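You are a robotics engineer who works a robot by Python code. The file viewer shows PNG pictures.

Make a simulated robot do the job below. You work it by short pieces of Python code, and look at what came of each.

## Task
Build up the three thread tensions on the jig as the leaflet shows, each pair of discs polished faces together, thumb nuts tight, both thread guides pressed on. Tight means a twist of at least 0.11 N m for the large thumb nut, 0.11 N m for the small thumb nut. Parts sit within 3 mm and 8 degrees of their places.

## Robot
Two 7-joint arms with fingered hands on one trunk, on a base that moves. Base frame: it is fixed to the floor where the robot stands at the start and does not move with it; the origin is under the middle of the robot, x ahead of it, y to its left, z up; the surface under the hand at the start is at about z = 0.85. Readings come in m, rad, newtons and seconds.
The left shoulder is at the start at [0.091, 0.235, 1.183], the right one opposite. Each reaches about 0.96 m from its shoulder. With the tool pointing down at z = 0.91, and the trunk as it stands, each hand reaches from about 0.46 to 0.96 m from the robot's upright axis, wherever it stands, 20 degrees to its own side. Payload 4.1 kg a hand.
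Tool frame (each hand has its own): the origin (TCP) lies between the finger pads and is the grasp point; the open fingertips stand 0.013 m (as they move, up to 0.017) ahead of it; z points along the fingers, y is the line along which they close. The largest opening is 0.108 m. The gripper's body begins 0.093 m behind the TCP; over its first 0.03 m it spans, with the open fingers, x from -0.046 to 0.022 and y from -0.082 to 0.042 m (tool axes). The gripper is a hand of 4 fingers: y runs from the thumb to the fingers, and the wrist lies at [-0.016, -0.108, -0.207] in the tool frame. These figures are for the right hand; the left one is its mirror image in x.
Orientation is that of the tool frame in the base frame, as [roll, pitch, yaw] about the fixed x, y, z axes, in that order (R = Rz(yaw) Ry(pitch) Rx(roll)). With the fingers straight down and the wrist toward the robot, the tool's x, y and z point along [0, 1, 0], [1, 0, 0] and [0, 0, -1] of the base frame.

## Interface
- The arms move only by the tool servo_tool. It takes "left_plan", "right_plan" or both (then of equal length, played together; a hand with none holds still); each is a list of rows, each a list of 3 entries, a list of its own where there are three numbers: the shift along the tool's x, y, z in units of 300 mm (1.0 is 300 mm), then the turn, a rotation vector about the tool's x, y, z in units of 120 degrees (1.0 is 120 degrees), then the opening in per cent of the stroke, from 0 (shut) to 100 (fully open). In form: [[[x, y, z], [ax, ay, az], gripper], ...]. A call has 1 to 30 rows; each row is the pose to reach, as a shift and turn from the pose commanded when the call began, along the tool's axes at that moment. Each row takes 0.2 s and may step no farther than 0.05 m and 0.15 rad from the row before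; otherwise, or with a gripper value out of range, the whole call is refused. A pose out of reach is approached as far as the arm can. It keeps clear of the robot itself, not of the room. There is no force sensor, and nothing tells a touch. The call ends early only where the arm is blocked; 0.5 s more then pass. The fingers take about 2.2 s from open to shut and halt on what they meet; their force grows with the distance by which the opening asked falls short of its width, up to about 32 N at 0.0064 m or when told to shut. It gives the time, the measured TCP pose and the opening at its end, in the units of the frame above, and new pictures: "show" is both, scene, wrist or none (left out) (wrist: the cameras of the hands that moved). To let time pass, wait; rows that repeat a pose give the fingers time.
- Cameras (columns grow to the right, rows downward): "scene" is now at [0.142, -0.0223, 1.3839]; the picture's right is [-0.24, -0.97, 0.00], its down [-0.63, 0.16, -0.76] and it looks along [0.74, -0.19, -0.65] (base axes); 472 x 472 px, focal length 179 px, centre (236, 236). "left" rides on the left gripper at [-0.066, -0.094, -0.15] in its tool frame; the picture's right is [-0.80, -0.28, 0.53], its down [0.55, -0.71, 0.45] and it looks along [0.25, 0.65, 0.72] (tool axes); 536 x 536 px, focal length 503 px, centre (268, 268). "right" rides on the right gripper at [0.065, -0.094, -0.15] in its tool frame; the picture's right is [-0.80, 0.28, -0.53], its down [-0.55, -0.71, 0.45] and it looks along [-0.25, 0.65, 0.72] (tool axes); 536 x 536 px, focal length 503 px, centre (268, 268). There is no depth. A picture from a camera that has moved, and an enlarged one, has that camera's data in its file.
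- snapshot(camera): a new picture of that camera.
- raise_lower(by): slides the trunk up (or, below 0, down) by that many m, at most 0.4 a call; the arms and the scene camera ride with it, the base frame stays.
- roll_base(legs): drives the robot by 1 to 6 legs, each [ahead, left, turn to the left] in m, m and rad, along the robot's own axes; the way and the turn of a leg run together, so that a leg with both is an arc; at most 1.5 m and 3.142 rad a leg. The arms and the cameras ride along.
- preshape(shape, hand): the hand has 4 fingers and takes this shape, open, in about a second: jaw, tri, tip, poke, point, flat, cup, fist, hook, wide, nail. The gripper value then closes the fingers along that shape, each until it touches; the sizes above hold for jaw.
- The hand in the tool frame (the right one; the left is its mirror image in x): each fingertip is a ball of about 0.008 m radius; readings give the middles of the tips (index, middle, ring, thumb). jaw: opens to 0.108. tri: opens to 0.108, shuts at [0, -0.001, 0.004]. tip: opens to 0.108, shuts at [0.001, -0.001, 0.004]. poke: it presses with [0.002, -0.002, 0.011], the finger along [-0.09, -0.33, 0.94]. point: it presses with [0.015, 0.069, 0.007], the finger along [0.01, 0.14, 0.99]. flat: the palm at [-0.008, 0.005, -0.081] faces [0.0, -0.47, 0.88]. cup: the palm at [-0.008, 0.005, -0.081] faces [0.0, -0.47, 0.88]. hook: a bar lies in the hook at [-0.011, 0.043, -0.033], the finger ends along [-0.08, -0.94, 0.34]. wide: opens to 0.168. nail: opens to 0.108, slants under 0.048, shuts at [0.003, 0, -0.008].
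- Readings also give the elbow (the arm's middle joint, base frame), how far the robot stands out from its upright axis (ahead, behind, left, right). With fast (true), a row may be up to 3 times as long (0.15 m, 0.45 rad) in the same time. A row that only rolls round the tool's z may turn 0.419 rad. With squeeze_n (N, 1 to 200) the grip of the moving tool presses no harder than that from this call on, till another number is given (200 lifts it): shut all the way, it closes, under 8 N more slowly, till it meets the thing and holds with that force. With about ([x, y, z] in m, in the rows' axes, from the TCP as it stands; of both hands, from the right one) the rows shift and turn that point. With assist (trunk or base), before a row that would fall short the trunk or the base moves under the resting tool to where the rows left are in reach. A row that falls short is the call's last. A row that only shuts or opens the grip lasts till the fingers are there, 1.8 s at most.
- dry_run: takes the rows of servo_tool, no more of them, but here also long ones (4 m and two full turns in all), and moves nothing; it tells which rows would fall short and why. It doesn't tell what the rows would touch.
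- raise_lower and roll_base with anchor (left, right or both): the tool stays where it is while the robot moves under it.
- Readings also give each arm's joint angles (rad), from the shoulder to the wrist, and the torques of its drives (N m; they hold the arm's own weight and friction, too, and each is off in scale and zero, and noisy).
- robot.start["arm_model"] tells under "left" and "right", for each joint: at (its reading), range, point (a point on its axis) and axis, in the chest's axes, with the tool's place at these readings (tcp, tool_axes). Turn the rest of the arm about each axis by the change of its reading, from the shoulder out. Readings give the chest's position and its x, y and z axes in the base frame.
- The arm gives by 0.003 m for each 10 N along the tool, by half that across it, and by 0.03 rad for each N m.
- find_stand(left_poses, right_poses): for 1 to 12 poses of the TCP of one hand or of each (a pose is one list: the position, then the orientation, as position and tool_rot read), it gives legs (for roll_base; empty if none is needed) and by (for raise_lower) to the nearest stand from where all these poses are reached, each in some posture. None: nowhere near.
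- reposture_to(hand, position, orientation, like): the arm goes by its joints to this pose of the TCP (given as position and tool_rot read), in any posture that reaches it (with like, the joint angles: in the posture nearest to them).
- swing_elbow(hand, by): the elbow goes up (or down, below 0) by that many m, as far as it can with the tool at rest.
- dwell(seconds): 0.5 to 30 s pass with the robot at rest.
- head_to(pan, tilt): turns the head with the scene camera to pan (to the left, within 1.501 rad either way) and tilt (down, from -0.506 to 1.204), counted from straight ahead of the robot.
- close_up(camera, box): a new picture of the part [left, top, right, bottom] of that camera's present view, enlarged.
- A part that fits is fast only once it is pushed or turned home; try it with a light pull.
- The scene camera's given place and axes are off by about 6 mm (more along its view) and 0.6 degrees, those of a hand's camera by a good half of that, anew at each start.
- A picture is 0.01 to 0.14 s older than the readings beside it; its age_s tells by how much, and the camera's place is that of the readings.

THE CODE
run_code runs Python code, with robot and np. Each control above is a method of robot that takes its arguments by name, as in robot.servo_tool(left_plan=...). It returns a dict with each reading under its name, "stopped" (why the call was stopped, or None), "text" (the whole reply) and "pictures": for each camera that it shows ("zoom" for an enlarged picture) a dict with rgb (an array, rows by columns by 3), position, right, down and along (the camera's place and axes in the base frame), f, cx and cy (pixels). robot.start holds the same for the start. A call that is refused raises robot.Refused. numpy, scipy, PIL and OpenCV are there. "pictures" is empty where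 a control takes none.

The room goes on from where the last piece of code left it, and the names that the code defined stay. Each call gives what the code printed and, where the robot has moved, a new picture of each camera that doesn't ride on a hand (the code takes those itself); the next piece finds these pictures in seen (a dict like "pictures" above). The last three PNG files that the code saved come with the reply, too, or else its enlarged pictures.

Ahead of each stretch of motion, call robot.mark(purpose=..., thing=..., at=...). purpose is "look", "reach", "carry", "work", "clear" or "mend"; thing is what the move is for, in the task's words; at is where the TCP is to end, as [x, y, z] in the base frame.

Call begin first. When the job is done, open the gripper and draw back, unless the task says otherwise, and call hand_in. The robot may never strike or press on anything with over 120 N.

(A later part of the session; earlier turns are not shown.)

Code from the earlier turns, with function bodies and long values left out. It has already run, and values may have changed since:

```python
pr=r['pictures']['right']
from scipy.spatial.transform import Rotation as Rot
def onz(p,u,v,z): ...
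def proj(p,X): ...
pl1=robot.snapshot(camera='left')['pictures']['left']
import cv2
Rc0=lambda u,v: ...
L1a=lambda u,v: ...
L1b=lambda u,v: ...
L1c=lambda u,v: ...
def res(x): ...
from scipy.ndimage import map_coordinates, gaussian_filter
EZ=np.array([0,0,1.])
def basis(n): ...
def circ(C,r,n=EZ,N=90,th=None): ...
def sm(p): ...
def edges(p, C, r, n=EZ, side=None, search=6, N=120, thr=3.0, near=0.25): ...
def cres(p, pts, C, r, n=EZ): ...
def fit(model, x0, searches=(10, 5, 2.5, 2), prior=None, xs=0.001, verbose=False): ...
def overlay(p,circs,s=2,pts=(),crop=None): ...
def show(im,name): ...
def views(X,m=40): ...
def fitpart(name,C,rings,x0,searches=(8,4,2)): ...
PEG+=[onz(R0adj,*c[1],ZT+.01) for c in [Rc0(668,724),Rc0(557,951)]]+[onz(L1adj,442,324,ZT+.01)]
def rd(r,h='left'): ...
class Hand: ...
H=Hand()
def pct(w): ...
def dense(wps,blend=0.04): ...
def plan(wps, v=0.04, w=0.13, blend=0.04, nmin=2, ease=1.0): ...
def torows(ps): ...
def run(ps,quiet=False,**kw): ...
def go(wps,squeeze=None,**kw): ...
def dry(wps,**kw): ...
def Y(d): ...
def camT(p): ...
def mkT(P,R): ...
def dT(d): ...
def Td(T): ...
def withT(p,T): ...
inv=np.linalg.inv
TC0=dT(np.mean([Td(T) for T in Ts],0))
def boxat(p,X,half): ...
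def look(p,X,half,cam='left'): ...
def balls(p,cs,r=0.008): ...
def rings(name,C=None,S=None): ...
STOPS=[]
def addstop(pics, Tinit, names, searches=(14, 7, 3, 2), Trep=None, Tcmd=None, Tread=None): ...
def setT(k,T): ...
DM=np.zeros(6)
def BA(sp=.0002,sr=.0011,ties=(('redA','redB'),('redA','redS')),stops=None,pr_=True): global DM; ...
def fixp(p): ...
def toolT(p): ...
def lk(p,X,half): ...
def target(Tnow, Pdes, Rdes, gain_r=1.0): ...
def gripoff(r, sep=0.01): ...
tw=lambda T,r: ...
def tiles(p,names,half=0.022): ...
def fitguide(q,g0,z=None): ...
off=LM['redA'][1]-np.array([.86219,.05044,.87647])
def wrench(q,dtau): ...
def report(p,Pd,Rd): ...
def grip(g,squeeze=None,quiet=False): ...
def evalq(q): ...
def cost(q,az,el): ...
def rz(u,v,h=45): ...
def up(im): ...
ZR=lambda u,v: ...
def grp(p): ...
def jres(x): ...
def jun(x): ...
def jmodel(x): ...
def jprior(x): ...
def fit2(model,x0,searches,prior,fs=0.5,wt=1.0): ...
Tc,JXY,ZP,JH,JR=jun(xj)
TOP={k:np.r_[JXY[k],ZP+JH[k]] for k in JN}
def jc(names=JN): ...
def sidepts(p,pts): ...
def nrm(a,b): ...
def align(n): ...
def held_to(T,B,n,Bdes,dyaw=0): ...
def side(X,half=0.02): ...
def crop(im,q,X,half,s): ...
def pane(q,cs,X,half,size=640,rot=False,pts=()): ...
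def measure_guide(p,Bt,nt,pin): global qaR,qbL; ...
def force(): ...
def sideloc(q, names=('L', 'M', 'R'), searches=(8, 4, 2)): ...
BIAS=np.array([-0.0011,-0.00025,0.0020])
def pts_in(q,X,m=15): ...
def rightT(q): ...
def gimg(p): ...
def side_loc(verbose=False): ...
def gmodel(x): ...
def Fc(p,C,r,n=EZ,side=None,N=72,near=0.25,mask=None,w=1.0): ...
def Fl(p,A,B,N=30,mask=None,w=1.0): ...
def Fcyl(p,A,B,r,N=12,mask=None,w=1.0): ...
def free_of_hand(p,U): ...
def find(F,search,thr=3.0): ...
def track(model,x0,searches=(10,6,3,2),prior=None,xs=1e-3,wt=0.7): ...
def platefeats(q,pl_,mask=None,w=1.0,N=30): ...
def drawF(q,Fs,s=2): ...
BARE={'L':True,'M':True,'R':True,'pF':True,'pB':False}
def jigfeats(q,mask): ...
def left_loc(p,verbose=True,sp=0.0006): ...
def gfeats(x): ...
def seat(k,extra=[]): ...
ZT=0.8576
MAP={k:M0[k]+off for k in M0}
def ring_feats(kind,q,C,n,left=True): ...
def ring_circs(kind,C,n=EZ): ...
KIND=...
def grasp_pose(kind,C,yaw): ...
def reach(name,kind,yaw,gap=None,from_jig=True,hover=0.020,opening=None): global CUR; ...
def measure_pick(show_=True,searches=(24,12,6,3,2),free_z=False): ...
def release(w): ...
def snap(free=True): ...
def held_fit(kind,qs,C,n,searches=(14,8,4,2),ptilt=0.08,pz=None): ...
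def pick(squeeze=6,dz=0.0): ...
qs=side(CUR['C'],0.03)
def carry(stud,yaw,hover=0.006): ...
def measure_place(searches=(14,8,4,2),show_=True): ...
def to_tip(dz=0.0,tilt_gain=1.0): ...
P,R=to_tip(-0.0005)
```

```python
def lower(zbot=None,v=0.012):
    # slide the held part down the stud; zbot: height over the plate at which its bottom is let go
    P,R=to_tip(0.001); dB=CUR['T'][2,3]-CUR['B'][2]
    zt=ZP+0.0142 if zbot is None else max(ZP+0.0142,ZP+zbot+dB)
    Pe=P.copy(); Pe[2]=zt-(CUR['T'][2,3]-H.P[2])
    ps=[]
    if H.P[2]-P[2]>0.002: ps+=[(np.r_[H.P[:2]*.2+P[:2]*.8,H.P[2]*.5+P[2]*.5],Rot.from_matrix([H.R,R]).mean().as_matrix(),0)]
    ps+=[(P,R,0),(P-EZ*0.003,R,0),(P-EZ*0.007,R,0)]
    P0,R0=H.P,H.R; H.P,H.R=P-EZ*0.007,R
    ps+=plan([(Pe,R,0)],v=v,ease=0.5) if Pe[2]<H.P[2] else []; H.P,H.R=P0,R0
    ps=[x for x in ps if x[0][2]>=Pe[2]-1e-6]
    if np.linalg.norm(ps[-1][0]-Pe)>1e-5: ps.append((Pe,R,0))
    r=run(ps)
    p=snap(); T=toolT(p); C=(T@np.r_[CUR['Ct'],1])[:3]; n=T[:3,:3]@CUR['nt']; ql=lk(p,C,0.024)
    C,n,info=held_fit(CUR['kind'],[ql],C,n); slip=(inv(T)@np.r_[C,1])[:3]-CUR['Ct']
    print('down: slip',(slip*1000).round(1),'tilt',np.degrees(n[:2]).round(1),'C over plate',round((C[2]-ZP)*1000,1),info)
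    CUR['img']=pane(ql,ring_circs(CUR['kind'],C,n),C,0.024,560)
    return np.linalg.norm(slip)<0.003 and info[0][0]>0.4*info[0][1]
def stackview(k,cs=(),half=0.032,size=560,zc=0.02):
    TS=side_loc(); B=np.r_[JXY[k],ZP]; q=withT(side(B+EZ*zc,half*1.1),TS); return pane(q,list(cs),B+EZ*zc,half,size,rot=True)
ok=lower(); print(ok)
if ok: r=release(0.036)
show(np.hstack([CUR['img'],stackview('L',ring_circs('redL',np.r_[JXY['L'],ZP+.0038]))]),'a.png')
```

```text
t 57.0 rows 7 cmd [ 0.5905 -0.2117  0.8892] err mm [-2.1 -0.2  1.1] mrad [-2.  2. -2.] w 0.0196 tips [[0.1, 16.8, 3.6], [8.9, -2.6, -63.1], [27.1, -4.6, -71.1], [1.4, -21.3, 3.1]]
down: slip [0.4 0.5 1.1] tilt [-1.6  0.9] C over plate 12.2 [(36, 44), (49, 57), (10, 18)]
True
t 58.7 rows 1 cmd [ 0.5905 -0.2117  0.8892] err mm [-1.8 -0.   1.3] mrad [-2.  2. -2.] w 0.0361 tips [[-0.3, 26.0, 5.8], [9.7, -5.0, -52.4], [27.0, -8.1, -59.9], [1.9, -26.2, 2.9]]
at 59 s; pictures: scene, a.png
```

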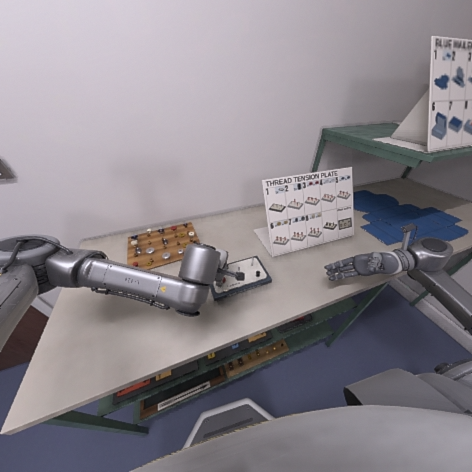

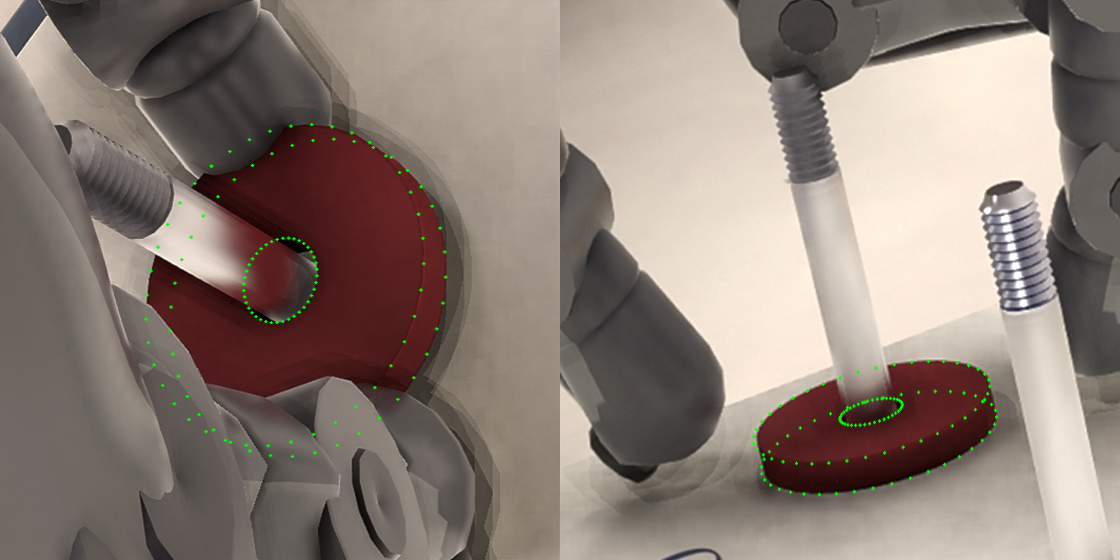

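```python
BARE['L']=False
def good(info,frac=0.55,nmin=25):
    a=sum(i[0] for i in info); b=sum(i[1] for i in info); return a>=nmin and a>=frac*b
def measure_pick(show_=True,searches=(24,12,6,3,2),free_z=False):
    name,kind,yaw=CUR['name'],CUR['kind'],CUR['yaw']; g=KIND[kind]
    p=snap(); T=toolT(p); C0=MAP[name]; q=lk(p,C0,0.026)
    x,info=track(lambda x:ring_feats(kind,q,x,EZ),C0,searches,prior=lambda y:np.array([(y[2]-C0[2])/(0.003 if free_z else 0.0004)]))
    CUR.update(C=x,T=T,p=p,q=q)
    tips=np.array(H.last['left_fingertips']); gap=tips[0,1]-tips[3,1]-0.015
    print(name,'moved',((x-C0)*1000).round(2),info,'gap',round(gap*1000,1))
    CUR['img']=pane(q,ring_circs(kind,x),x,0.025,560)
    if show_: show(CUR['img'],'a.png')
    return good(info,0.7,60) and np.linalg.norm(x-C0)<0.003 and gap>2*g['r']+0.006
def small(im,s=400): return cv2.resize(im,None,fx=s/im.shape[0],fy=s/im.shape[0],interpolation=cv2.INTER_AREA)
def sheet(ims,name='a.png',s=400,ncol=3):
    t=[]
    for im in ims:
        im=small(im,s); t+=[im[:,i*s:(i+1)*s] for i in range(im.shape[1]//s)]
    ncol=min(ncol,len(t)); t+=[np.zeros_like(t[0])]*(-len(t)%ncol)
    show(np.vstack([np.hstack(t[i:i+ncol]) for i in range(0,len(t),ncol)]),name)
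def fetch(name,kind,yaw,stud,pyaw,squeeze=6,**kw):
    global IMS
    IMS=[]
    r=reach(name,kind,yaw,**kw)
    if r['stopped']: return False
    ok=measure_pick(False); IMS.append(CUR['img'])
    if not ok: print('CHECK pick'); return False
    return fetch2(stud,pyaw,squeeze)
def fetch2(stud,pyaw,squeeze=6):
    ok=pick(squeeze); IMS.append(CUR['img'])
    if not ok or np.hypot(*CUR['Ct'][:2])>0.004 or abs(CUR['nt'][2])<np.cos(np.radians(9)): print('CHECK grip'); return False
    r=carry(stud,pyaw)
    if r['stopped']: return False
    C0=CUR['Ct'].copy(); measure_place(show_=False); IMS.append(CUR['img'])
    if np.linalg.norm(CUR['Ct']-C0)>0.003 or abs(CUR['n'][2])<np.cos(np.radians(7)): print('CHECK held'); return False
    return True
def put(cs=(),zbot=None,w=None):
    ok=lower(zbot); IMS.append(CUR['img'])
    if ok: release(2*KIND[CUR['kind']]['r']+0.008 if w is None else w)
    else: print('CHECK lower')
    IMS.append(stackview(CUR['stud'],cs)); return ok
ok=fetch('redB','redL',-20,'M',-20); sheet(IMS,ncol=4)
```

```text
t 61.8 rows 13 cmd [ 0.9418 -0.0455  0.8909] err mm [ 0.7 -0.   1.7] mrad [-2. -1.  1.] w 0.0406 tips [[-0.9, 26.1, 3.8], [10.2, -3.7, -51.1], [27.0, -8.1, -59.9], [1.6, -26.8, 2.8]]
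redB moved [-2.16  0.2   0.15] [(60, 60), (70, 72), (22, 24)] gap 37.9
t 63.0 rows 4 cmd [ 0.9393 -0.0453  0.8712] err mm [-0.6 -0.5  1. ] mrad [-2. -1.  1.] w 0.0406 tips [[-0.9, 26.1, 3.8], [10.2, -3.7, -51.1], [27.0, -8.1, -59.9], [1.6, -26.8, 2.8]]
t 64.5 rows 1 cmd [ 0.9393 -0.0453  0.8712] err mm [-0.9 -0.7  1.4] mrad [-1. -1.  1.] w 0.027 tips [[-1.0, 17.7, 5.2], [9.1, -3.9, -53.7], [26.4, -7.9, -62.2], [1.3, -20.1, 2.3]]
held in tool [ 0.1 -0.2  1.1] tilt [0.8 0. ] [(47, 50), (68, 71), (17, 18)]
t 68.8 rows 15 cmd [ 0.5961 -0.2735  0.9307] err mm [-0.1  1.   2.3] mrad [-2. -1.  1.] w 0.0242 tips [[-0.9, 18.0, 4.1], [8.9, -2.2, -63.3], [27.1, -5.1, -70.8], [1.1, -20.3, 2.8]]
tool-cmd-bias [0.7 0.5 0.2] slip [-0.5 -0.9 -0.8] B-top [-0.31  0.36  7.06] tilt [0.9 0.2] [(36, 52), (40, 72), (19, 19), (50, 53), (72, 72), (18, 30)]
at 69 s; pictures: scene, a.png
```

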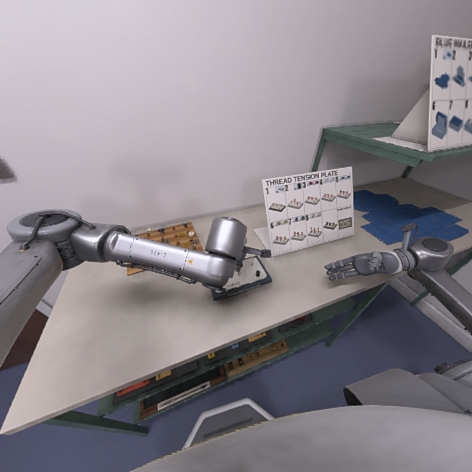

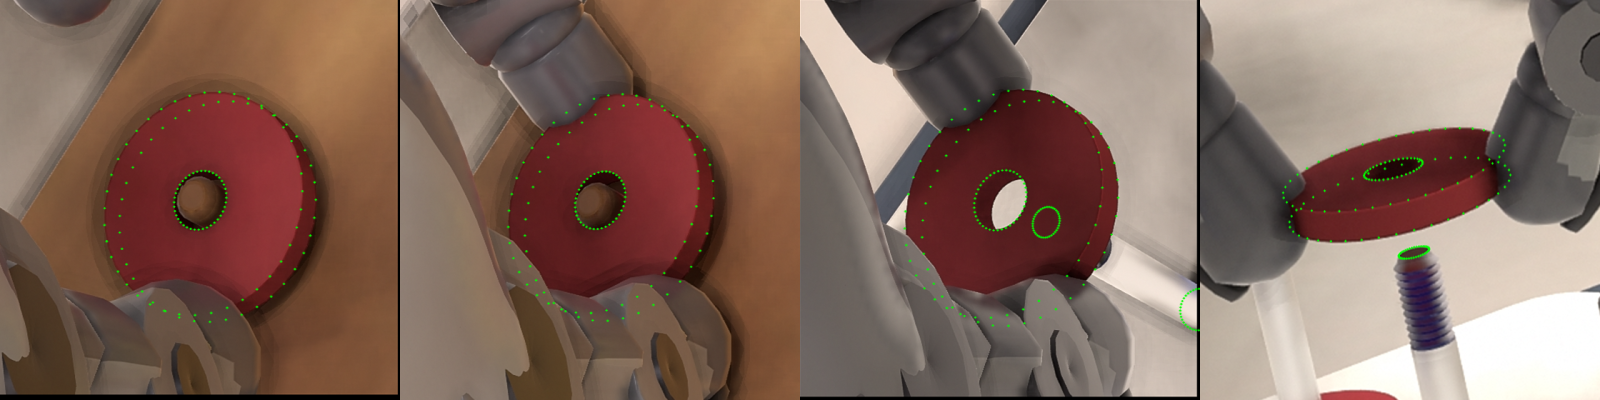

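```python
IMS=[]; ok=put(ring_circs('redL',np.r_[JXY['M'],ZP+.0038])); sheet(IMS,'b.png'); BARE['M']=False
if ok:
    ok=fetch('redS','redS',-15,'R',-20); sheet(IMS,ncol=4)
```

```text
t 70.9 rows 8 cmd [ 0.5964 -0.2739  0.8891] err mm [-1.4 -0.8  2.7] mrad [-2.  3.  0.] w 0.0247 tips [[-0.9, 18.0, 4.1], [8.9, -2.2, -63.3], [27.1, -5.1, -70.8], [1.1, -20.3, 2.8]]
down: slip [0.5 0.6 0.8] tilt [0.2 0.2] C over plate 13.0 [(40, 56), (49, 54), (15, 21)]
t 72.4 rows 1 cmd [ 0.5964 -0.2739  0.8891] err mm [-1.6 -0.9  2.7] mrad [-2.  3.  0.] w 0.0361 tips [[-0.4, 24.8, 3.7], [8.4, -4.0, -53.3], [27.7, -8.4, -61.2], [1.7, -25.5, 3.4]]
t 76.3 rows 14 cmd [0.7459 0.0903 0.8909] err mm [-1.6  2.6 -0.2] mrad [ 2. -1. -1.] w 0.0305 tips [[-0.1, 23.0, 3.6], [10.1, -4.6, -51.1], [27.3, -7.9, -60.4], [1.3, -23.5, 2.9]]
redS moved [-0.98  0.25  0.84] [(54, 63), (63, 71), (20, 25)] gap 31.5
t 77.4 rows 4 cmd [0.7449 0.09   0.8721] err mm [-1.5  1.3  1.6] mrad [ 2. -1. -1.] w 0.0305 tips [[-0.1, 23.0, 3.6], [10.1, -4.6, -51.1], [27.3, -7.9, -60.4], [1.3, -23.5, 2.9]]
t 78.7 rows 1 cmd [0.7449 0.09   0.8721] err mm [-1.1  1.2  1.7] mrad [ 2. -1. -1.] w 0.0131 tips [[-1.5, 13.2, 5.0], [10.3, -4.1, -53.1], [26.3, -6.0, -62.1], [0.0, -17.0, 3.8]]
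held in tool [ 0.2 -1.1  2.2] tilt [ 0.6 -0.5] [(43, 54), (62, 72), (11, 16)]
t 82.3 rows 16 cmd [ 0.6274 -0.3326  0.9318] err mm [-1.6  1.   2.4] mrad [-0.  2. -4.] w 0.0116 tips [[-1.4, 11.3, 4.8], [9.3, -2.5, -63.3], [26.3, -5.7, -70.8], [0.0, -17.0, 3.8]]
tool-cmd-bias [ 0.5  1.  -0.5] slip [-0.5 -0.6 -0.5] B-top [-0.48  0.69  5.92] tilt [ 2.8 -0.2] [(43, 49), (54, 71), (17, 17), (11, 23), (22, 37), (2, 4)]
at 82 s; pictures: scene, b.png, a.png
```

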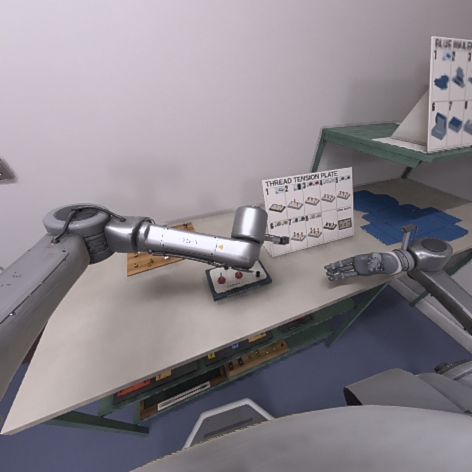

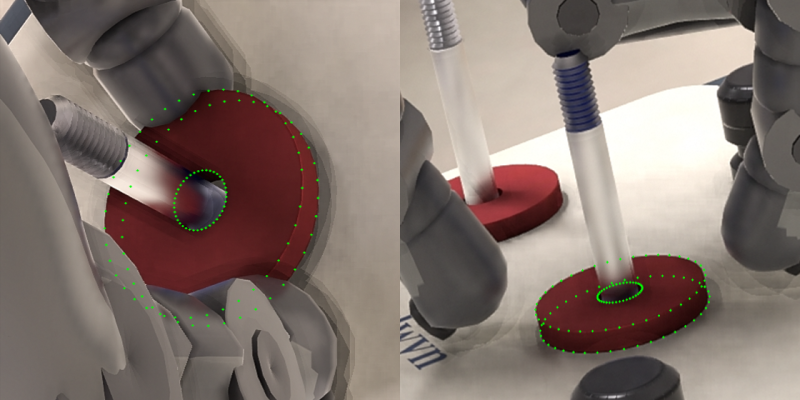

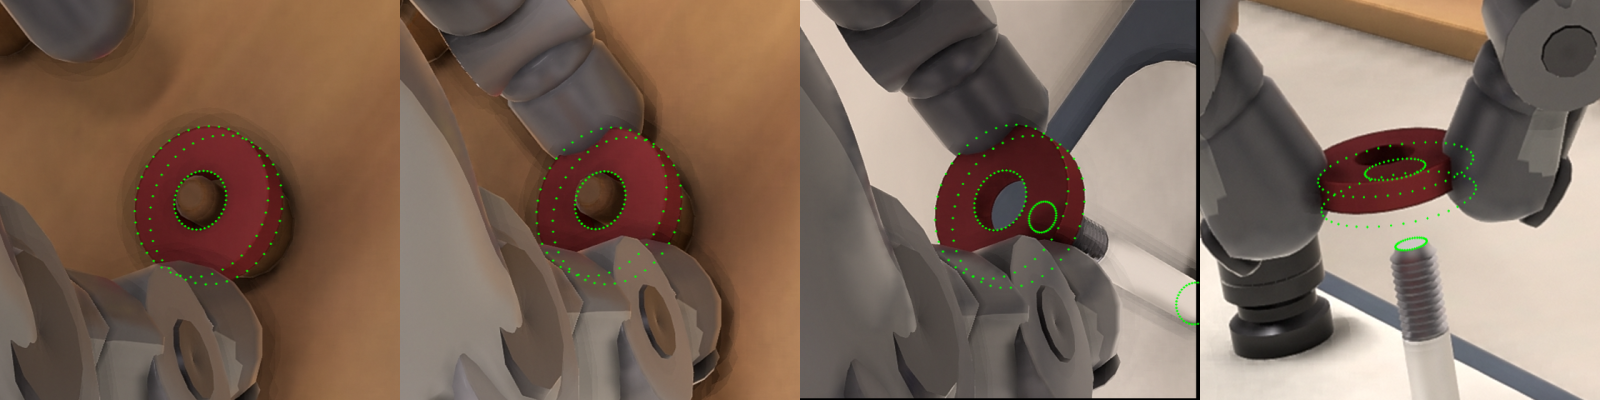

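```python
def escore(Fs,tol=1.5,cap=25):
    tot=0;cnt=0
    for F in Fs:
        p=F['p']; X=F['X'][F['keep']]; U=proj(p,X); Tn=proj(p,X+F['T'][F['keep']]*1e-4)-U; Nn=np.c_[Tn[:,1],-Tn[:,0]]; Nn/=np.linalg.norm(Nn,axis=1)[:,None]+1e-12
        ss=np.arange(-tol-.5,tol+.51,0.5); P=U[:,None,:]+ss[None,:,None]*Nn[:,None,:]; im=sm(p)
        prof=np.stack([map_coordinates(im[:,:,c],[P[...,1]-0.5,P[...,0]-0.5],order=1,mode='nearest') for c in range(3)],-1)
        g=np.linalg.norm(prof[:,2:]-prof[:,:-2],axis=-1).max(1); tot+=F['w']*np.sqrt(np.minimum(g,cap)).sum(); cnt+=F['w']*len(g)
    return tot/cnt
def two_view(kind,ql,qs,C,n,searches=(12,6,3)):
    C,n,info=held_fit(kind,[ql],C,n,searches); d=ql['position']-C; d/=np.linalg.norm(d)
    e=np.cross(qs['along'],d); e/=np.linalg.norm(e)
    cand=[(escore(ring_feats(kind,qs,C+d*t+e*u,n)),t,u) for t in np.arange(-.005,.0061,.00025) for u in (-.0005,-.00025,0,.00025,.0005)]
    s,t,u=max(cand)
    return held_fit(kind,[ql,qs],C+d*t,n,(5,3,2))
def measure_place(searches=(12,6,3),show_=True):
    kind,stud=CUR['kind'],CUR['stud']; g=KIND[kind]
    p=left_loc(snap(),verbose=False); T=toolT(p); TS=side_loc()
    C=(T@np.r_[CUR['Ct'],1])[:3]; n=T[:3,:3]@CUR['nt']
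    qs=withT(side(C,0.025),TS); ql=lk(p,C,0.024)
    C,n,info=two_view(kind,ql,qs,C,n,searches)
    Ct=(inv(T)@np.r_[C,1])[:3]; B=C+n*g['bot']
    print('tool-cmd-bias',((T[:3,3]-H.P-BIAS)*1000).round(1),'slip',((Ct-CUR['Ct'])*1000).round(1),'B-top',((B-TOP[stud])*1000).round(2),'tilt',np.degrees(n[:2]).round(1),info)
    CUR.update(Ct=Ct,nt=T[:3,:3].T@n,T=T,C=C,n=n,B=B,ql=ql,qs=qs,p=p,info=info)
    cs=ring_circs(kind,C,n)+jc([stud])
    CUR['img']=np.hstack([pane(ql,cs,C,0.024,560),pane(qs,cs,C-EZ*.004,0.025,560,rot=True)])
    if show_: show(CUR['img'],'a.png')
measure_place()
```

```text
tool-cmd-bias [ 0.5  1.  -0.5] slip [-0.9 -1.4 -2.3] B-top [-2.18  0.3   8.26] tilt [ 4.  -0.4] [(26, 48), (43, 68), (11, 18), (28, 42), (33, 65), (23, 31)]
at 82 s; pictures: a.png
```

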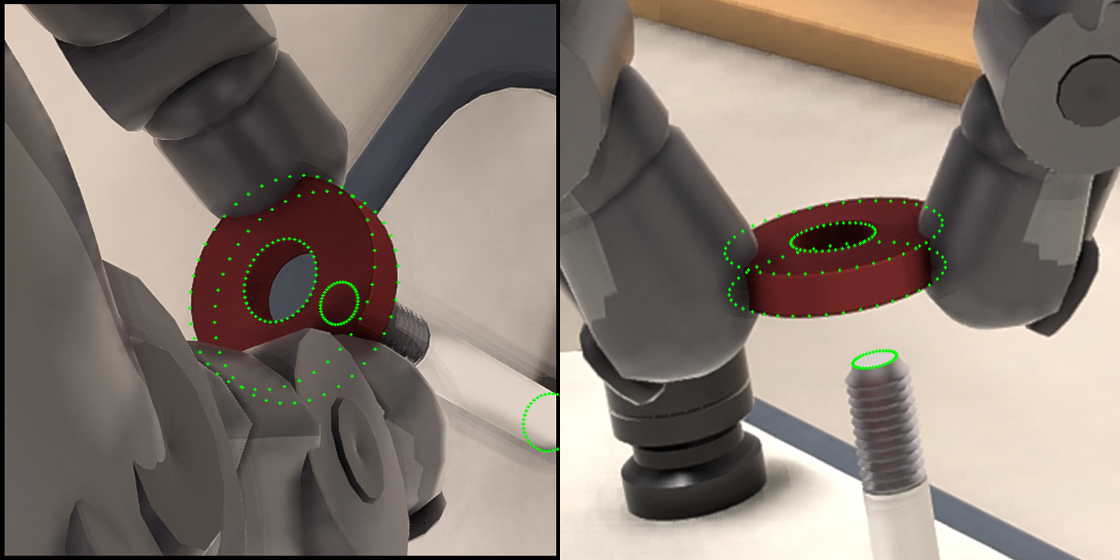

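```python
GP=np.array([0.0008,-0.0005,0.0046])
def lower(zbot=None,v=0.012):
    P,R=to_tip(0.001); dB=CUR['T'][2,3]-CUR['B'][2]
    zt=ZP+0.0145 if zbot is None else max(ZP+0.0145,ZP+zbot+dB)
    Pe=P.copy(); Pe[2]=zt-(CUR['T'][2,3]-H.P[2])
    ps=[]
    if H.P[2]-P[2]>0.002: ps+=[(np.r_[P[:2],H.P[2]*.5+P[2]*.5],R,0)]
    ps+=[(P,R,0),(P-EZ*0.003,R,0),(P-EZ*0.007,R,0)]
    P0,R0=H.P,H.R; H.P,H.R=P-EZ*0.007,R
    ps+=plan([(Pe,R,0)],v=v,ease=0.5) if Pe[2]<H.P[2] else []; H.P,H.R=P0,R0
    ps=[x for x in ps if x[0][2]>=Pe[2]-1e-6]
    if np.linalg.norm(ps[-1][0]-Pe)>1e-5: ps.append((Pe,R,0))
    r=run(ps)
    p=snap(); T=toolT(p); C=(T@np.r_[CUR['Ct'],1])[:3]; n=T[:3,:3]@CUR['nt']; ql=lk(p,C,0.024)
    C,n,info=held_fit(CUR['kind'],[ql],C,n); slip=(inv(T)@np.r_[C,1])[:3]-CUR['Ct']
    d=np.array([.35,.5,.79]); lat=slip-d*(slip@d)
    print('down: slip',(slip*1000).round(1),'tilt',np.degrees(n[:2]).round(1),'C over plate',round((C[2]-ZP)*1000,1),info)
    CUR['img']=pane(ql,ring_circs(CUR['kind'],C,n),C,0.024,560)
    return np.linalg.norm(lat)<0.002 and info[0][0]>0.35*info[0][1] and not r['stopped']
IMS=[]; ok=put(ring_circs('redS',np.r_[JXY['R'],ZP+.0038])); sheet(IMS,'b.png'); BARE['R']=False
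KIND['domeL']=dict(r=.016,grip=-.0036,bot=-.0008,top=.002,rings=[(-.0037,.0159,'near',1),(0,.00365,None,1)],thing='large lower disc')
if ok:
    r=reach('domeA','domeL',-20); measure_pick(False)
    qs=side(CUR['C'],0.03); show(np.hstack([CUR['img'],pane(qs,[],CUR['C'],.03,560,rot=True)]),'a.png')
```

```text
t 84.4 rows 8 cmd [ 0.6293 -0.3328  0.8902] err mm [-1.7 -0.5  1.9] mrad [-0.  3. -2.] w 0.0113 tips [[-1.4, 11.3, 4.8], [9.3, -2.5, -63.3], [26.3, -5.7, -70.8], [0.0, -17.0, 3.8]]
down: slip [0.9 0.8 0.9] tilt [ 1.1 -1.4] C over plate 14.6 [(38, 47), (42, 57), (17, 17)]
t 86.1 rows 1 cmd [ 0.6293 -0.3328  0.8902] err mm [-1.4 -0.5  1.7] mrad [-1. -1. -3.] w 0.0257 tips [[0.0, 21.7, 4.2], [8.8, -4.1, -53.8], [27.4, -8.1, -60.1], [1.2, -21.2, 2.5]]
t 89.3 rows 14 cmd [0.8108 0.0443 0.8905] err mm [-0.8  1.6  1.2] mrad [ 1.  1. -3.] w 0.0441 tips [[0.1, 29.2, 4.0], [10.3, -3.8, -51.2], [27.4, -8.1, -60.1], [2.0, -29.2, 3.0]]
domeA moved [-1.6  -0.46 -0.15] [(23, 26), (61, 71)] gap 43.4
at 89 s; pictures: scene, b.png, a.png
```

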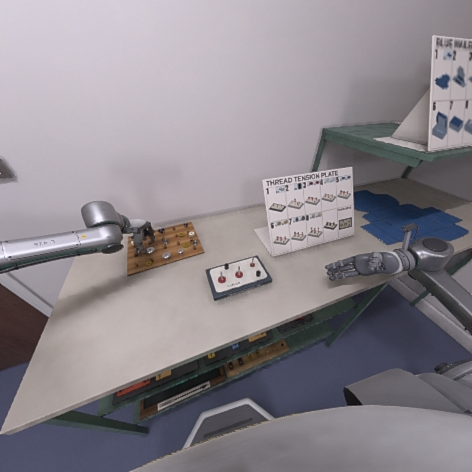

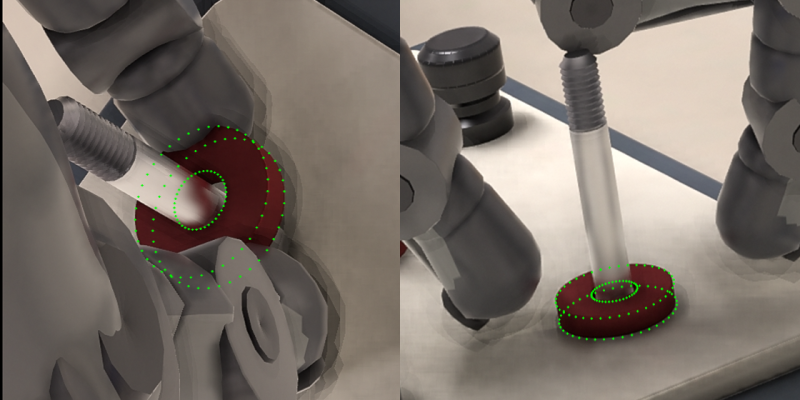

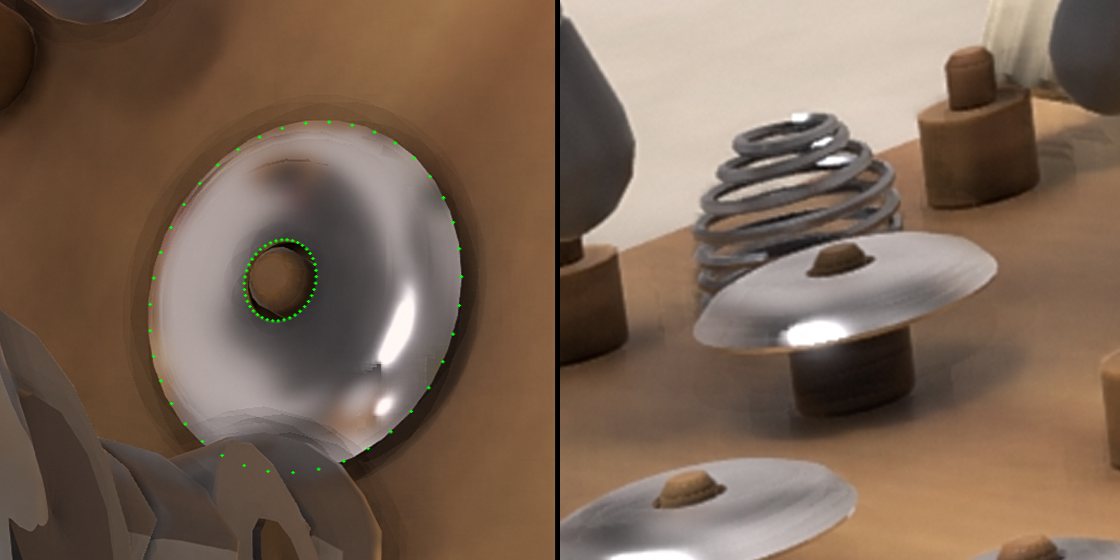

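```python
def ring_feats(kind,q,C,n):
    d=q['position']-C; steep=d[2]/np.linalg.norm(d)>0.55; out=[]
    for dz,r,side,w in KIND[kind]['rings']:
        if isinstance(side,tuple): side=side[0] if steep else side[1]
        if side=='skip': continue
        out.append(Fc(q,C+n*dz,r,n,side,w=w))
    return out
KIND['domeL']=dict(r=.016,grip=-.0030,bot=-.0038,top=.002,rings=[(-.0037,.0159,(None,'near'),1),(0,.00365,None,1)],thing='large lower disc')
KIND['domeS']=dict(r=.011,grip=-.0030,bot=-.0038,top=.002,rings=[(-.0035,.0109,(None,'near'),1),(0,.00365,None,1)],thing='small lower disc')
IMS=[]; print(measure_pick(False)); IMS.append(CUR['img'])
ok=pick(5)
qs=side(CUR['C'],0.03); show(np.hstack([CUR['img'],pane(qs,[],CUR['C'],.03,560,rot=True)]),'a.png')
```

```text
domeA moved [-1.99 -0.57  0.56] [(54, 64), (57, 72)] gap 43.4
True
t 90.4 rows 4 cmd [0.8088 0.0435 0.872 ] err mm [-0.7  0.3  1.5] mrad [-0. -1. -3.] w 0.0441 tips [[0.1, 29.2, 4.0], [10.3, -3.8, -51.2], [27.4, -8.1, -60.1], [2.0, -29.2, 3.0]]
t 92.1 rows 1 cmd [0.8088 0.0435 0.872 ] err mm [-0.9  0.4  1.8] mrad [-0. -1. -3.] w 0.0282 tips [[0.6, 21.1, 3.6], [8.7, -4.2, -55.4], [27.0, -7.7, -65.7], [0.9, -20.4, 3.2]]
held in tool [ 1.6 -0.1  1.7] tilt [0.4 0. ] [(33, 46), (67, 71)]
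at 92 s; pictures: scene, a.png
```

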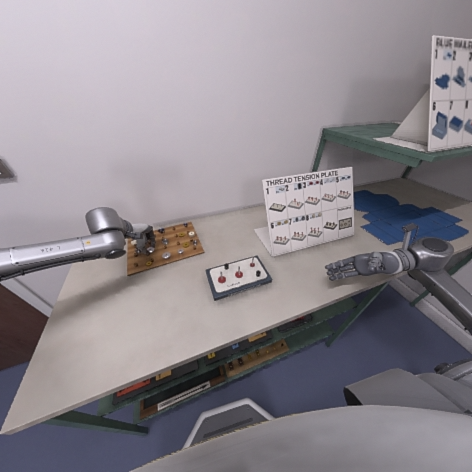

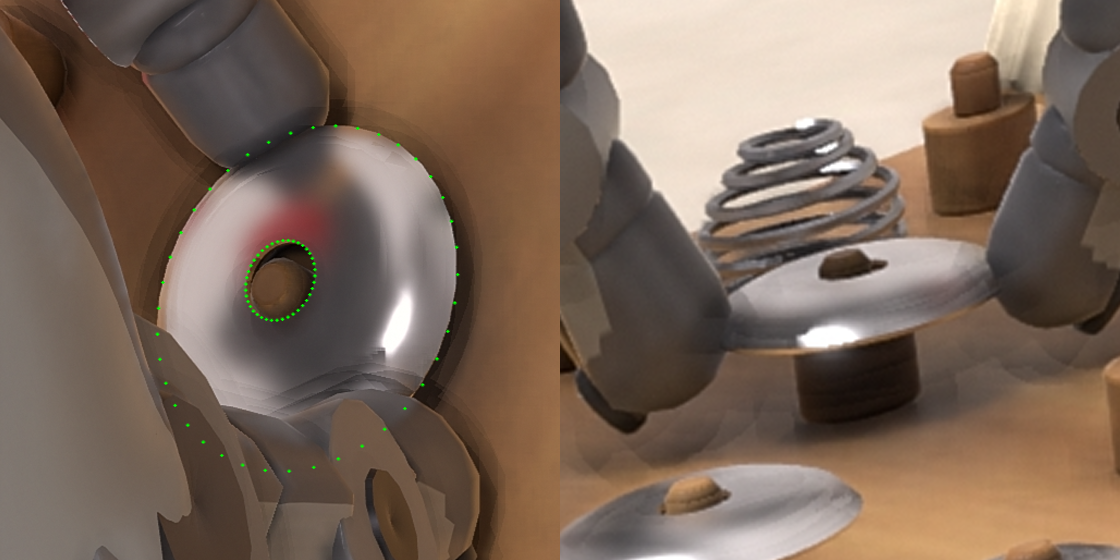

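```python
r=carry('L',-20); measure_place()
```

```text
t 95.3 rows 14 cmd [ 0.5887 -0.2136  0.9313] err mm [-0.4 -0.8  2.5] mrad [ 2. -1. -3.] w 0.0285 tips [[0.6, 21.1, 3.6], [8.5, -2.9, -60.5], [26.6, -6.0, -69.8], [0.9, -20.4, 3.2]]
tool-cmd-bias [ 0.  -0.7  1. ] slip [-0.2  0.  -0.2] B-top [-0.01 -0.99  7.18] tilt [0.1 1.9] [(19, 40), (63, 72), (14, 29), (57, 70)]
at 95 s; pictures: scene, a.png
```

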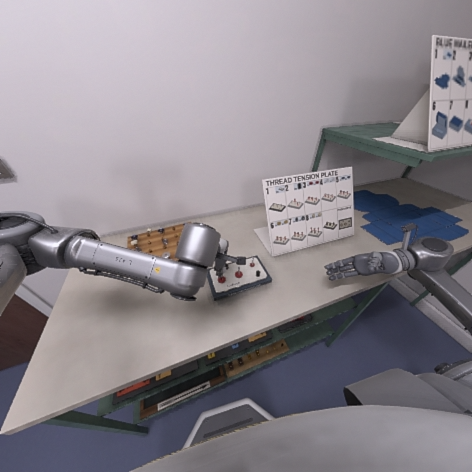

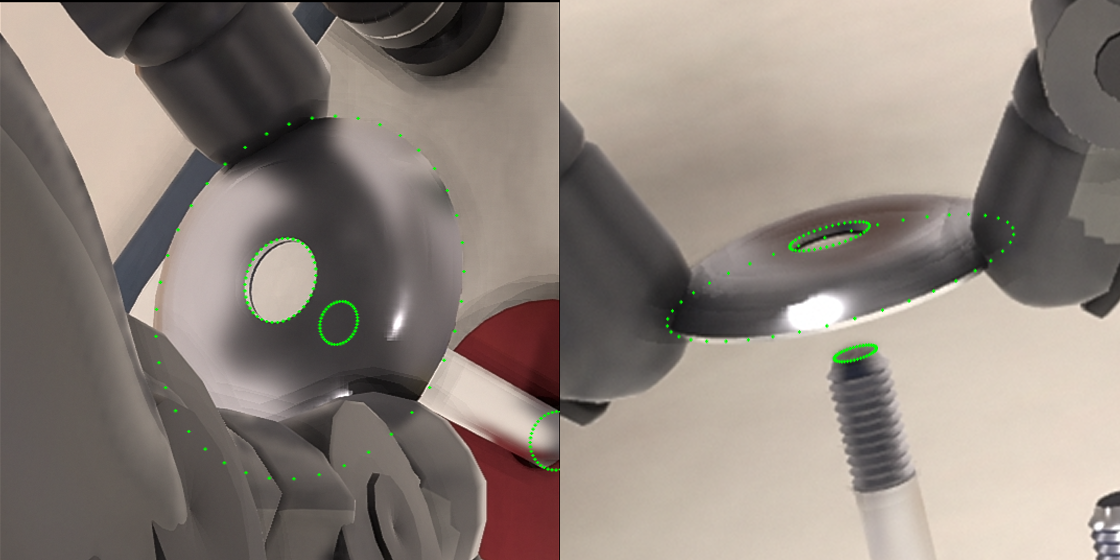

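```python
L1m=withT(pl1,STOPS[1]['T']); R0m=withT(pr,Tc['R0'])
MAP['domeB']=onz(L1m,489,372.5,0.8715); MAP['domeS']=onz(R0m,*Rc0(214,738)[1],0.8715)
MAP['blueA']=onz(L1m,*L1a(182,538)[1],0.8715); MAP['blueB']=onz(L1m,364,243,0.8715); MAP['blueS']=onz(L1m,*L1c(527,144)[1],0.8715)
MAP['yelA']=onz(L1m,*L1c(661,549)[1],ZT+.005); MAP['yelS']=onz(L1m,*L1b(819,714)[1],ZT+.005); MAP['yelB']=onz(R0m,*Rc0(460,731)[1],ZT+.005)
print({k:MAP[k].round(4).tolist() for k in ('domeB','domeS','blueA','blueB','blueS','yelA','yelB','yelS')}, onz(R0m,*Rc0(596,454)[1],ZT+.005))
IMS=[]; ok=put(ring_circs('domeL',np.r_[JXY['L'],ZP+.0076])); sheet(IMS,'b.png',s=500)
if ok:
    ok=fetch('domeB','domeL',-20,'M',-20,squeeze=5); sheet(IMS,ncol=4)
```

```text
{'domeB': [0.7649, -0.0202, 0.8715], 'domeS': [0.7733, -0.0763, 0.8715], 'blueA': [0.9091, 0.1195, 0.8715], 'blueB': [0.9291, 0.0085, 0.8715], 'blueS': [0.9496, -0.1009, 0.8715], 'yelA': [0.8875, -0.0811, 0.8626], 'yelB': [0.8127, -0.0975, 0.8626], 'yelS': [0.7406, 0.0436, 0.8626]} [ 0.88594874 -0.08167423  0.8626    ]
t 97.4 rows 8 cmd [ 0.5887 -0.2128  0.8886] err mm [-1.   0.4  2.3] mrad [-5.  1. -5.] w 0.0285 tips [[0.6, 21.1, 3.6], [8.5, -2.9, -60.5], [26.6, -6.0, -69.8], [0.9, -20.4, 3.2]]
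down: slip [0.2 0.4 0.5] tilt [-0.1 -0.3] C over plate 11.6 [(31, 44), (39, 46)]
t 98.9 rows 1 cmd [ 0.5887 -0.2128  0.8886] err mm [-1.2  1.1  2.9] mrad [-5.  1. -5.] w 0.04 tips [[0.1, 28.6, 4.1], [9.1, -4.2, -52.8], [27.4, -8.0, -60.8], [2.5, -27.6, 3.3]]
t 101.5 rows 11 cmd [ 0.7662 -0.0209  0.8911] err mm [-0.1  1.6  2. ] mrad [-1.  3. -1.] w 0.0427 tips [[0.1, 28.6, 4.1], [8.9, -4.2, -51.4], [27.3, -8.0, -59.2], [2.6, -29.0, 3.4]]
domeB moved [-2.87 -0.43  0.53] [(53, 62), (56, 72)] gap 42.6
t 102.7 rows 4 cmd [ 0.7632 -0.0217  0.8715] err mm [-1.9  0.2  1.3] mrad [-1.  3. -1.] w 0.0427 tips [[0.1, 28.6, 4.1], [8.9, -4.2, -51.4], [27.3, -8.0, -59.2], [2.6, -29.0, 3.4]]
t 104.0 rows 1 cmd [ 0.7632 -0.0217  0.8715] err mm [-1.6  0.3  1.4] mrad [ 1.  2. -1.] w 0.0286 tips [[-0.8, 20.5, 3.7], [9.0, -4.2, -53.1], [26.8, -8.2, -61.4], [0.5, -21.8, 3.1]]
held in tool [ 2.2 -0.7  1.4] tilt [-1.1  1.6] [(37, 48), (59, 72)]
t 107.1 rows 13 cmd [ 0.5959 -0.2757  0.931 ] err mm [-2.   1.   1.2] mrad [ 1.  2. -1.] w 0.027 tips [[-0.8, 20.5, 3.7], [9.1, -2.7, -62.2], [27.0, -4.5, -68.9], [0.5, -21.8, 3.1]]
tool-cmd-bias [ 0.4  0.6 -0.6] slip [-0.6 -0.4 -0.8] B-top [-0.21  0.07  6.17] tilt [0.3 1.7] [(22, 46), (63, 72), (17, 28), (65, 72)]
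at 107 s; pictures: scene, b.png, a.png
```

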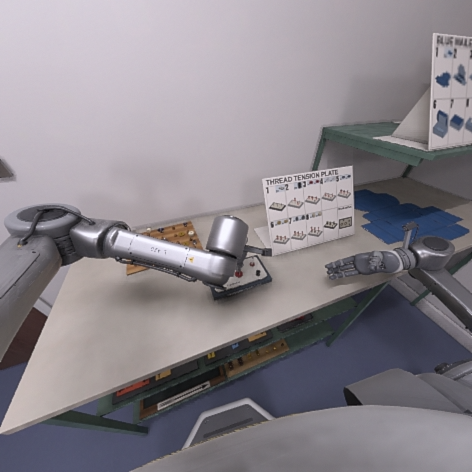

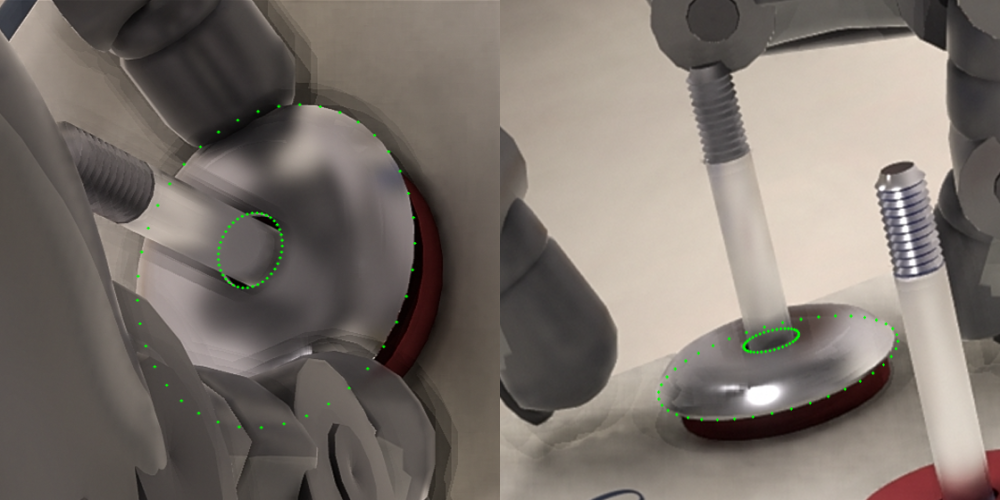

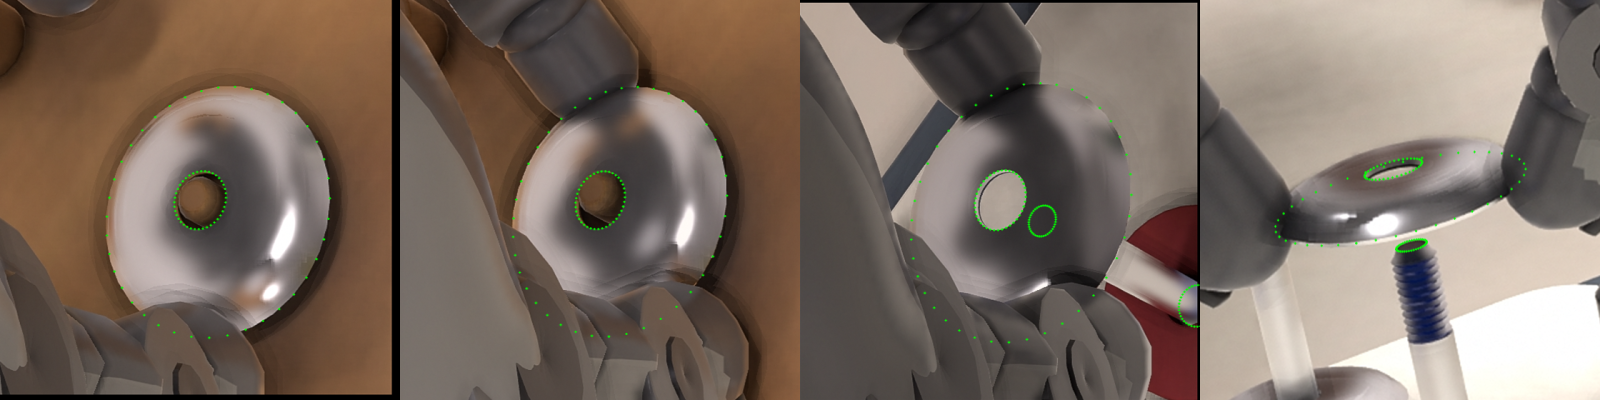

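```python
GP=np.array([0.0002,-0.0005,0.0046])
IMS=[]; ok=put(ring_circs('domeL',np.r_[JXY['M'],ZP+.0076])); sheet(IMS,'b.png',s=400)
sh=np.array([-0.002,-0.0003,0])
MAP['sprA']=onz(L1m,*L1a(516,932)[1],ZT+.021); MAP['sprB']=onz(L1m,*L1c(288,990)[1],ZT+.021); MAP['sprS']=onz(R0m,*Rc0(697,835)[1],ZT+.021)+[.0015,0,0]
MAP['yelB']=MAP['yelB']+[.0015,0.0005,0]; MAP['domeS']=MAP['domeS']+[.0015,0.0005,0]
for k in ('domeS','blueA','blueB','blueS','yelA','yelB','yelS','sprA','sprB','sprS','nutA','nutB','nutS'): MAP[k]=MAP[k]+sh
PEGS=[P+off+sh for P in PEG]+[MAP[k]+(sh if k[:3]=='red' or k in('domeA','domeB') else 0) for k in ('redA','redB','redS','domeA','domeB','domeS','blueA','blueB','blueS')]
OB={'domeS':(.011,.014),'blueA':(.016,.014),'blueB':(.016,.014),'blueS':(.011,.014),'yelA':(.014,.005),'yelB':(.014,.005),'yelS':(.0095,.005),'sprA':(.012,.021),'sprB':(.012,.021),'sprS':(.0085,.021),'nutA':(.015,.022),'nutB':(.0125,.015),'nutS':(.011,.018)}
def sdcyl(c,C,r,h):
    a=np.hypot(*(c[:2]-C[:2]))-r; b=c[2]-(ZT+h); return np.hypot(max(a,0),max(b,0))+min(max(a,b),0)
def clearance(name,zg,yaw,gap,rpart,gone=(),C=None):
    C=MAP[name] if C is None else C; d=np.array([np.cos(np.radians(yaw)),np.sin(np.radians(yaw)),0]); best=(9,'')
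    for s in (1,-1):
        for hw in np.linspace(rpart-.002,gap/2,4):
            for o,dz,rr in ((.0075,0,.008),(.0125,-.0055,.0045),(.0165,.019,.0105)):
                c=np.r_[C[:2],ZT+zg+dz]+s*d*(hw+o)
                for k,(r_,h_) in OB.items():
                    if k!=name and k not in gone: best=min(best,(sdcyl(c,MAP[k],r_,h_)-rr,k))
                for i,Pg in enumerate(PEGS):
                    if np.hypot(*(Pg-C)[:2])>0.006: best=min(best,(min(sdcyl(c,Pg,.006,.010),sdcyl(c,Pg,.0026,.0165))-rr,'peg%d'%i))
    return best
def ctab(name,zg,gap,rp,gone=(),ys=range(-70,71,10)): print(name,MAP[name].round(4),' '.join('%d:%.0f'%(y,1000*clearance(name,zg,y,gap,rp,gone)[0]) for y in ys))
ctab('domeS',.0108,.033,.011)
for k,rp in (('blueA',.016),('blueB',.016),('blueS',.011)): ctab(k,.013,2*rp+.011,rp)
g=['blueA','blueB','blueS','domeS']
for k,rp in (('yelA',.014),('yelB',.014),('yelS',.0095)): ctab(k,.009,2*rp+.008,rp,g)
g+=['yelA','yelB','yelS']
for k,rp in (('sprA',.012),('sprB',.012),('sprS',.0085)): ctab(k,.010,2*rp+.008,rp,g)
g+=['sprA','sprB','sprS']
for k,rp in (('nutA',.0125),('nutB',.0125)): ctab(k,.011,2*rp+.008,rp,g,range(-90,91,10))
```

```text
t 109.2 rows 8 cmd [ 0.596  -0.2759  0.8903] err mm [-1.1  0.4  1.2] mrad [ 2.  2. -1.] w 0.0279 tips [[-0.8, 20.5, 3.7], [9.1, -2.7, -62.2], [27.0, -4.5, -68.9], [0.5, -21.8, 3.1]]
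down: slip [0.6 0.3 0.8] tilt [-0.2  1. ] C over plate 13.8 [(32, 49), (43, 51)]
t 110.7 rows 1 cmd [ 0.596  -0.2759  0.8903] err mm [-0.9  0.4  1.7] mrad [-0.  2.  1.] w 0.041 tips [[0.6, 28.0, 3.4], [8.8, -4.1, -53.2], [28.0, -7.4, -60.7], [2.3, -28.7, 3.3]]
domeS [ 0.7728 -0.0761  0.8715] -70:10 -60:7 -50:2 -40:-1 -30:-3 -20:-2 -10:1 0:5 10:9 20:13 30:17 40:20 50:23 60:24 70:20
blueA [0.9071 0.1192 0.8715] -70:10 -60:9 -50:6 -40:2 -30:-2 -20:-7 -10:-12 0:-16 10:-19 20:-15 30:-10 40:-5 50:-0 60:4 70:7
blueB [0.9271 0.0082 0.8715] -70:12 -60:15 -50:19 -40:23 -30:24 -20:19 -10:15 0:12 10:11 20:13 30:16 40:19 50:14 60:9 70:7
blueS [ 0.9476 -0.1012  0.8715] -70:16 -60:19 -50:23 -40:22 -30:19 -20:18 -10:18 0:16 10:15 20:16 30:19 40:23 50:27 60:27 70:23
yelA [ 0.8855 -0.0814  0.8626] -70:-9 -60:-5 -50:-1 -40:4 -30:7 -20:11 -10:14 0:17 10:18 20:15 30:11 40:6 50:3 60:-1 70:-2
yelB [ 0.8122 -0.0973  0.8626] -70:1 -60:-2 -50:-5 -40:-8 -30:-5 -20:-1 -10:3 0:8 10:12 20:10 30:6 40:3 50:-1 60:-5 70:-4
yelS [0.7386 0.0433 0.8626] -70:-3 -60:-6 -50:-8 -40:-9 -30:-10 -20:-9 -10:-8 0:-6 10:-3 20:-1 30:2 40:4 50:6 60:8 70:6
sprA [0.8212 0.0931 0.8786] -70:6 -60:3 -50:-0 -40:-4 -30:-8 -20:-8 -10:-8 0:-8 10:-4 20:-3 30:-4 40:-1 50:2 60:5 70:9
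sprB [ 0.8495 -0.0121  0.8786] -70:15 -60:13 -50:10 -40:6 -30:2 -20:-1 -10:-5 0:-6 10:-6 20:-8 30:-9 40:-8 50:-4 60:-0 70:3
sprS [ 0.8076 -0.1372  0.8786] -70:7 -60:4 -50:1 -40:-3 -30:-5 -20:-8 -10:-6 0:-4 10:-1 20:1 30:-1 40:0 50:3 60:6 70:9
nutA [0.8735 0.1142 0.8757] -90:11 -80:14 -70:13 -60:10 -50:8 -40:5 -30:2 -20:-2 -10:-5 0:-7 10:-9 20:-8 30:-7 40:-4 50:-1 60:2 70:5 80:8 90:11
nutB [ 0.8713 -0.1242  0.8727] -90:7 -80:10 -70:13 -60:13 -50:9 -40:5 -30:1 -20:-2 -10:-5 0:-3 10:-4 20:-7 30:-9 40:-8 50:-7 60:-3 70:1 80:4 90:7
at 111 s; pictures: scene, b.png
```

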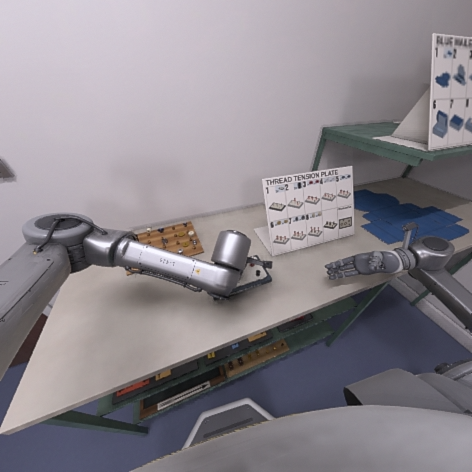

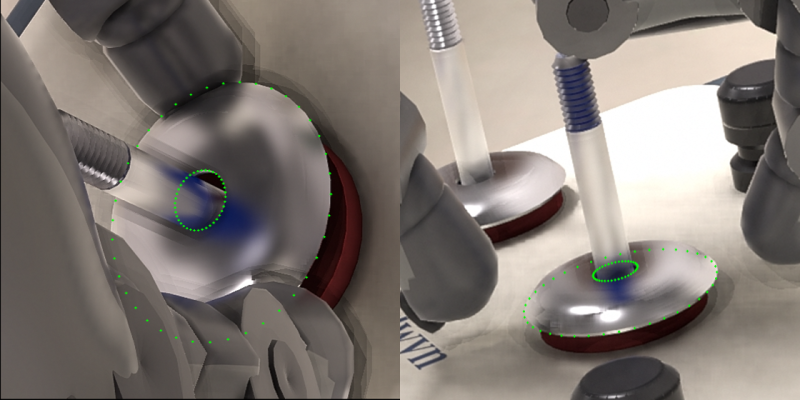

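```python
ok=fetch('domeS','domeS',5,'R',-20,squeeze=5); sheet(IMS,ncol=4)
```

```text
t 113.4 rows 11 cmd [ 0.7744 -0.0761  0.8911] err mm [-1.7  0.8  1.5] mrad [ 2.  3. -4.] w 0.0319 tips [[-0.5, 24.0, 3.6], [8.5, -4.5, -50.9], [26.9, -7.8, -59.5], [2.2, -24.2, 2.5]]
domeS moved [ 0.02 -0.02  0.53] [(28, 53), (33, 47)] gap 33.2
CHECK pick
at 113 s; pictures: scene, a.png
```

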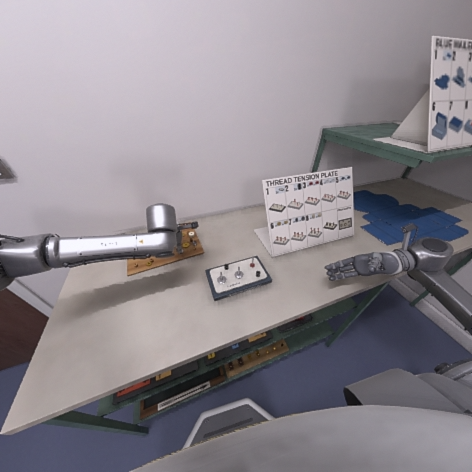

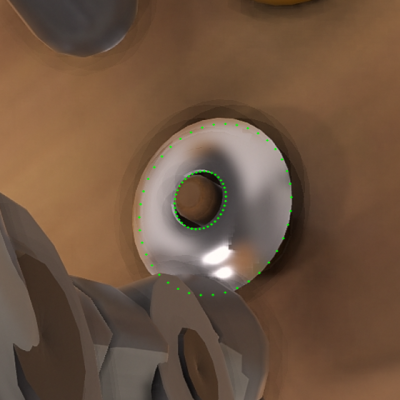

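```python
q=CUR['q']; C0=CUR['C']
x,info=track(lambda x:[Fc(q,np.r_[x[:2],.8717],x[4]),Fc(q,np.r_[x[:2],.8717-x[2]],x[3])],np.r_[C0[:2],.003,.0112,.00365],(16,10,5,3,2)); print(x.round(5),info)
KIND['domeS'].update(rings=[(-x[2],x[3],(None,'near'),1),(0,x[4],None,1)],r=x[3])
MAP['domeS']=np.r_[x[:2],.8715]
print(measure_pick())
```

```text
[ 0.7732  -0.07581  0.00309  0.01146  0.0035 ] [(58, 72), (60, 60)]
domeS moved [0.02 0.   0.17] [(60, 60), (61, 72)] gap 33.2
True
at 113 s; pictures: a.png
```

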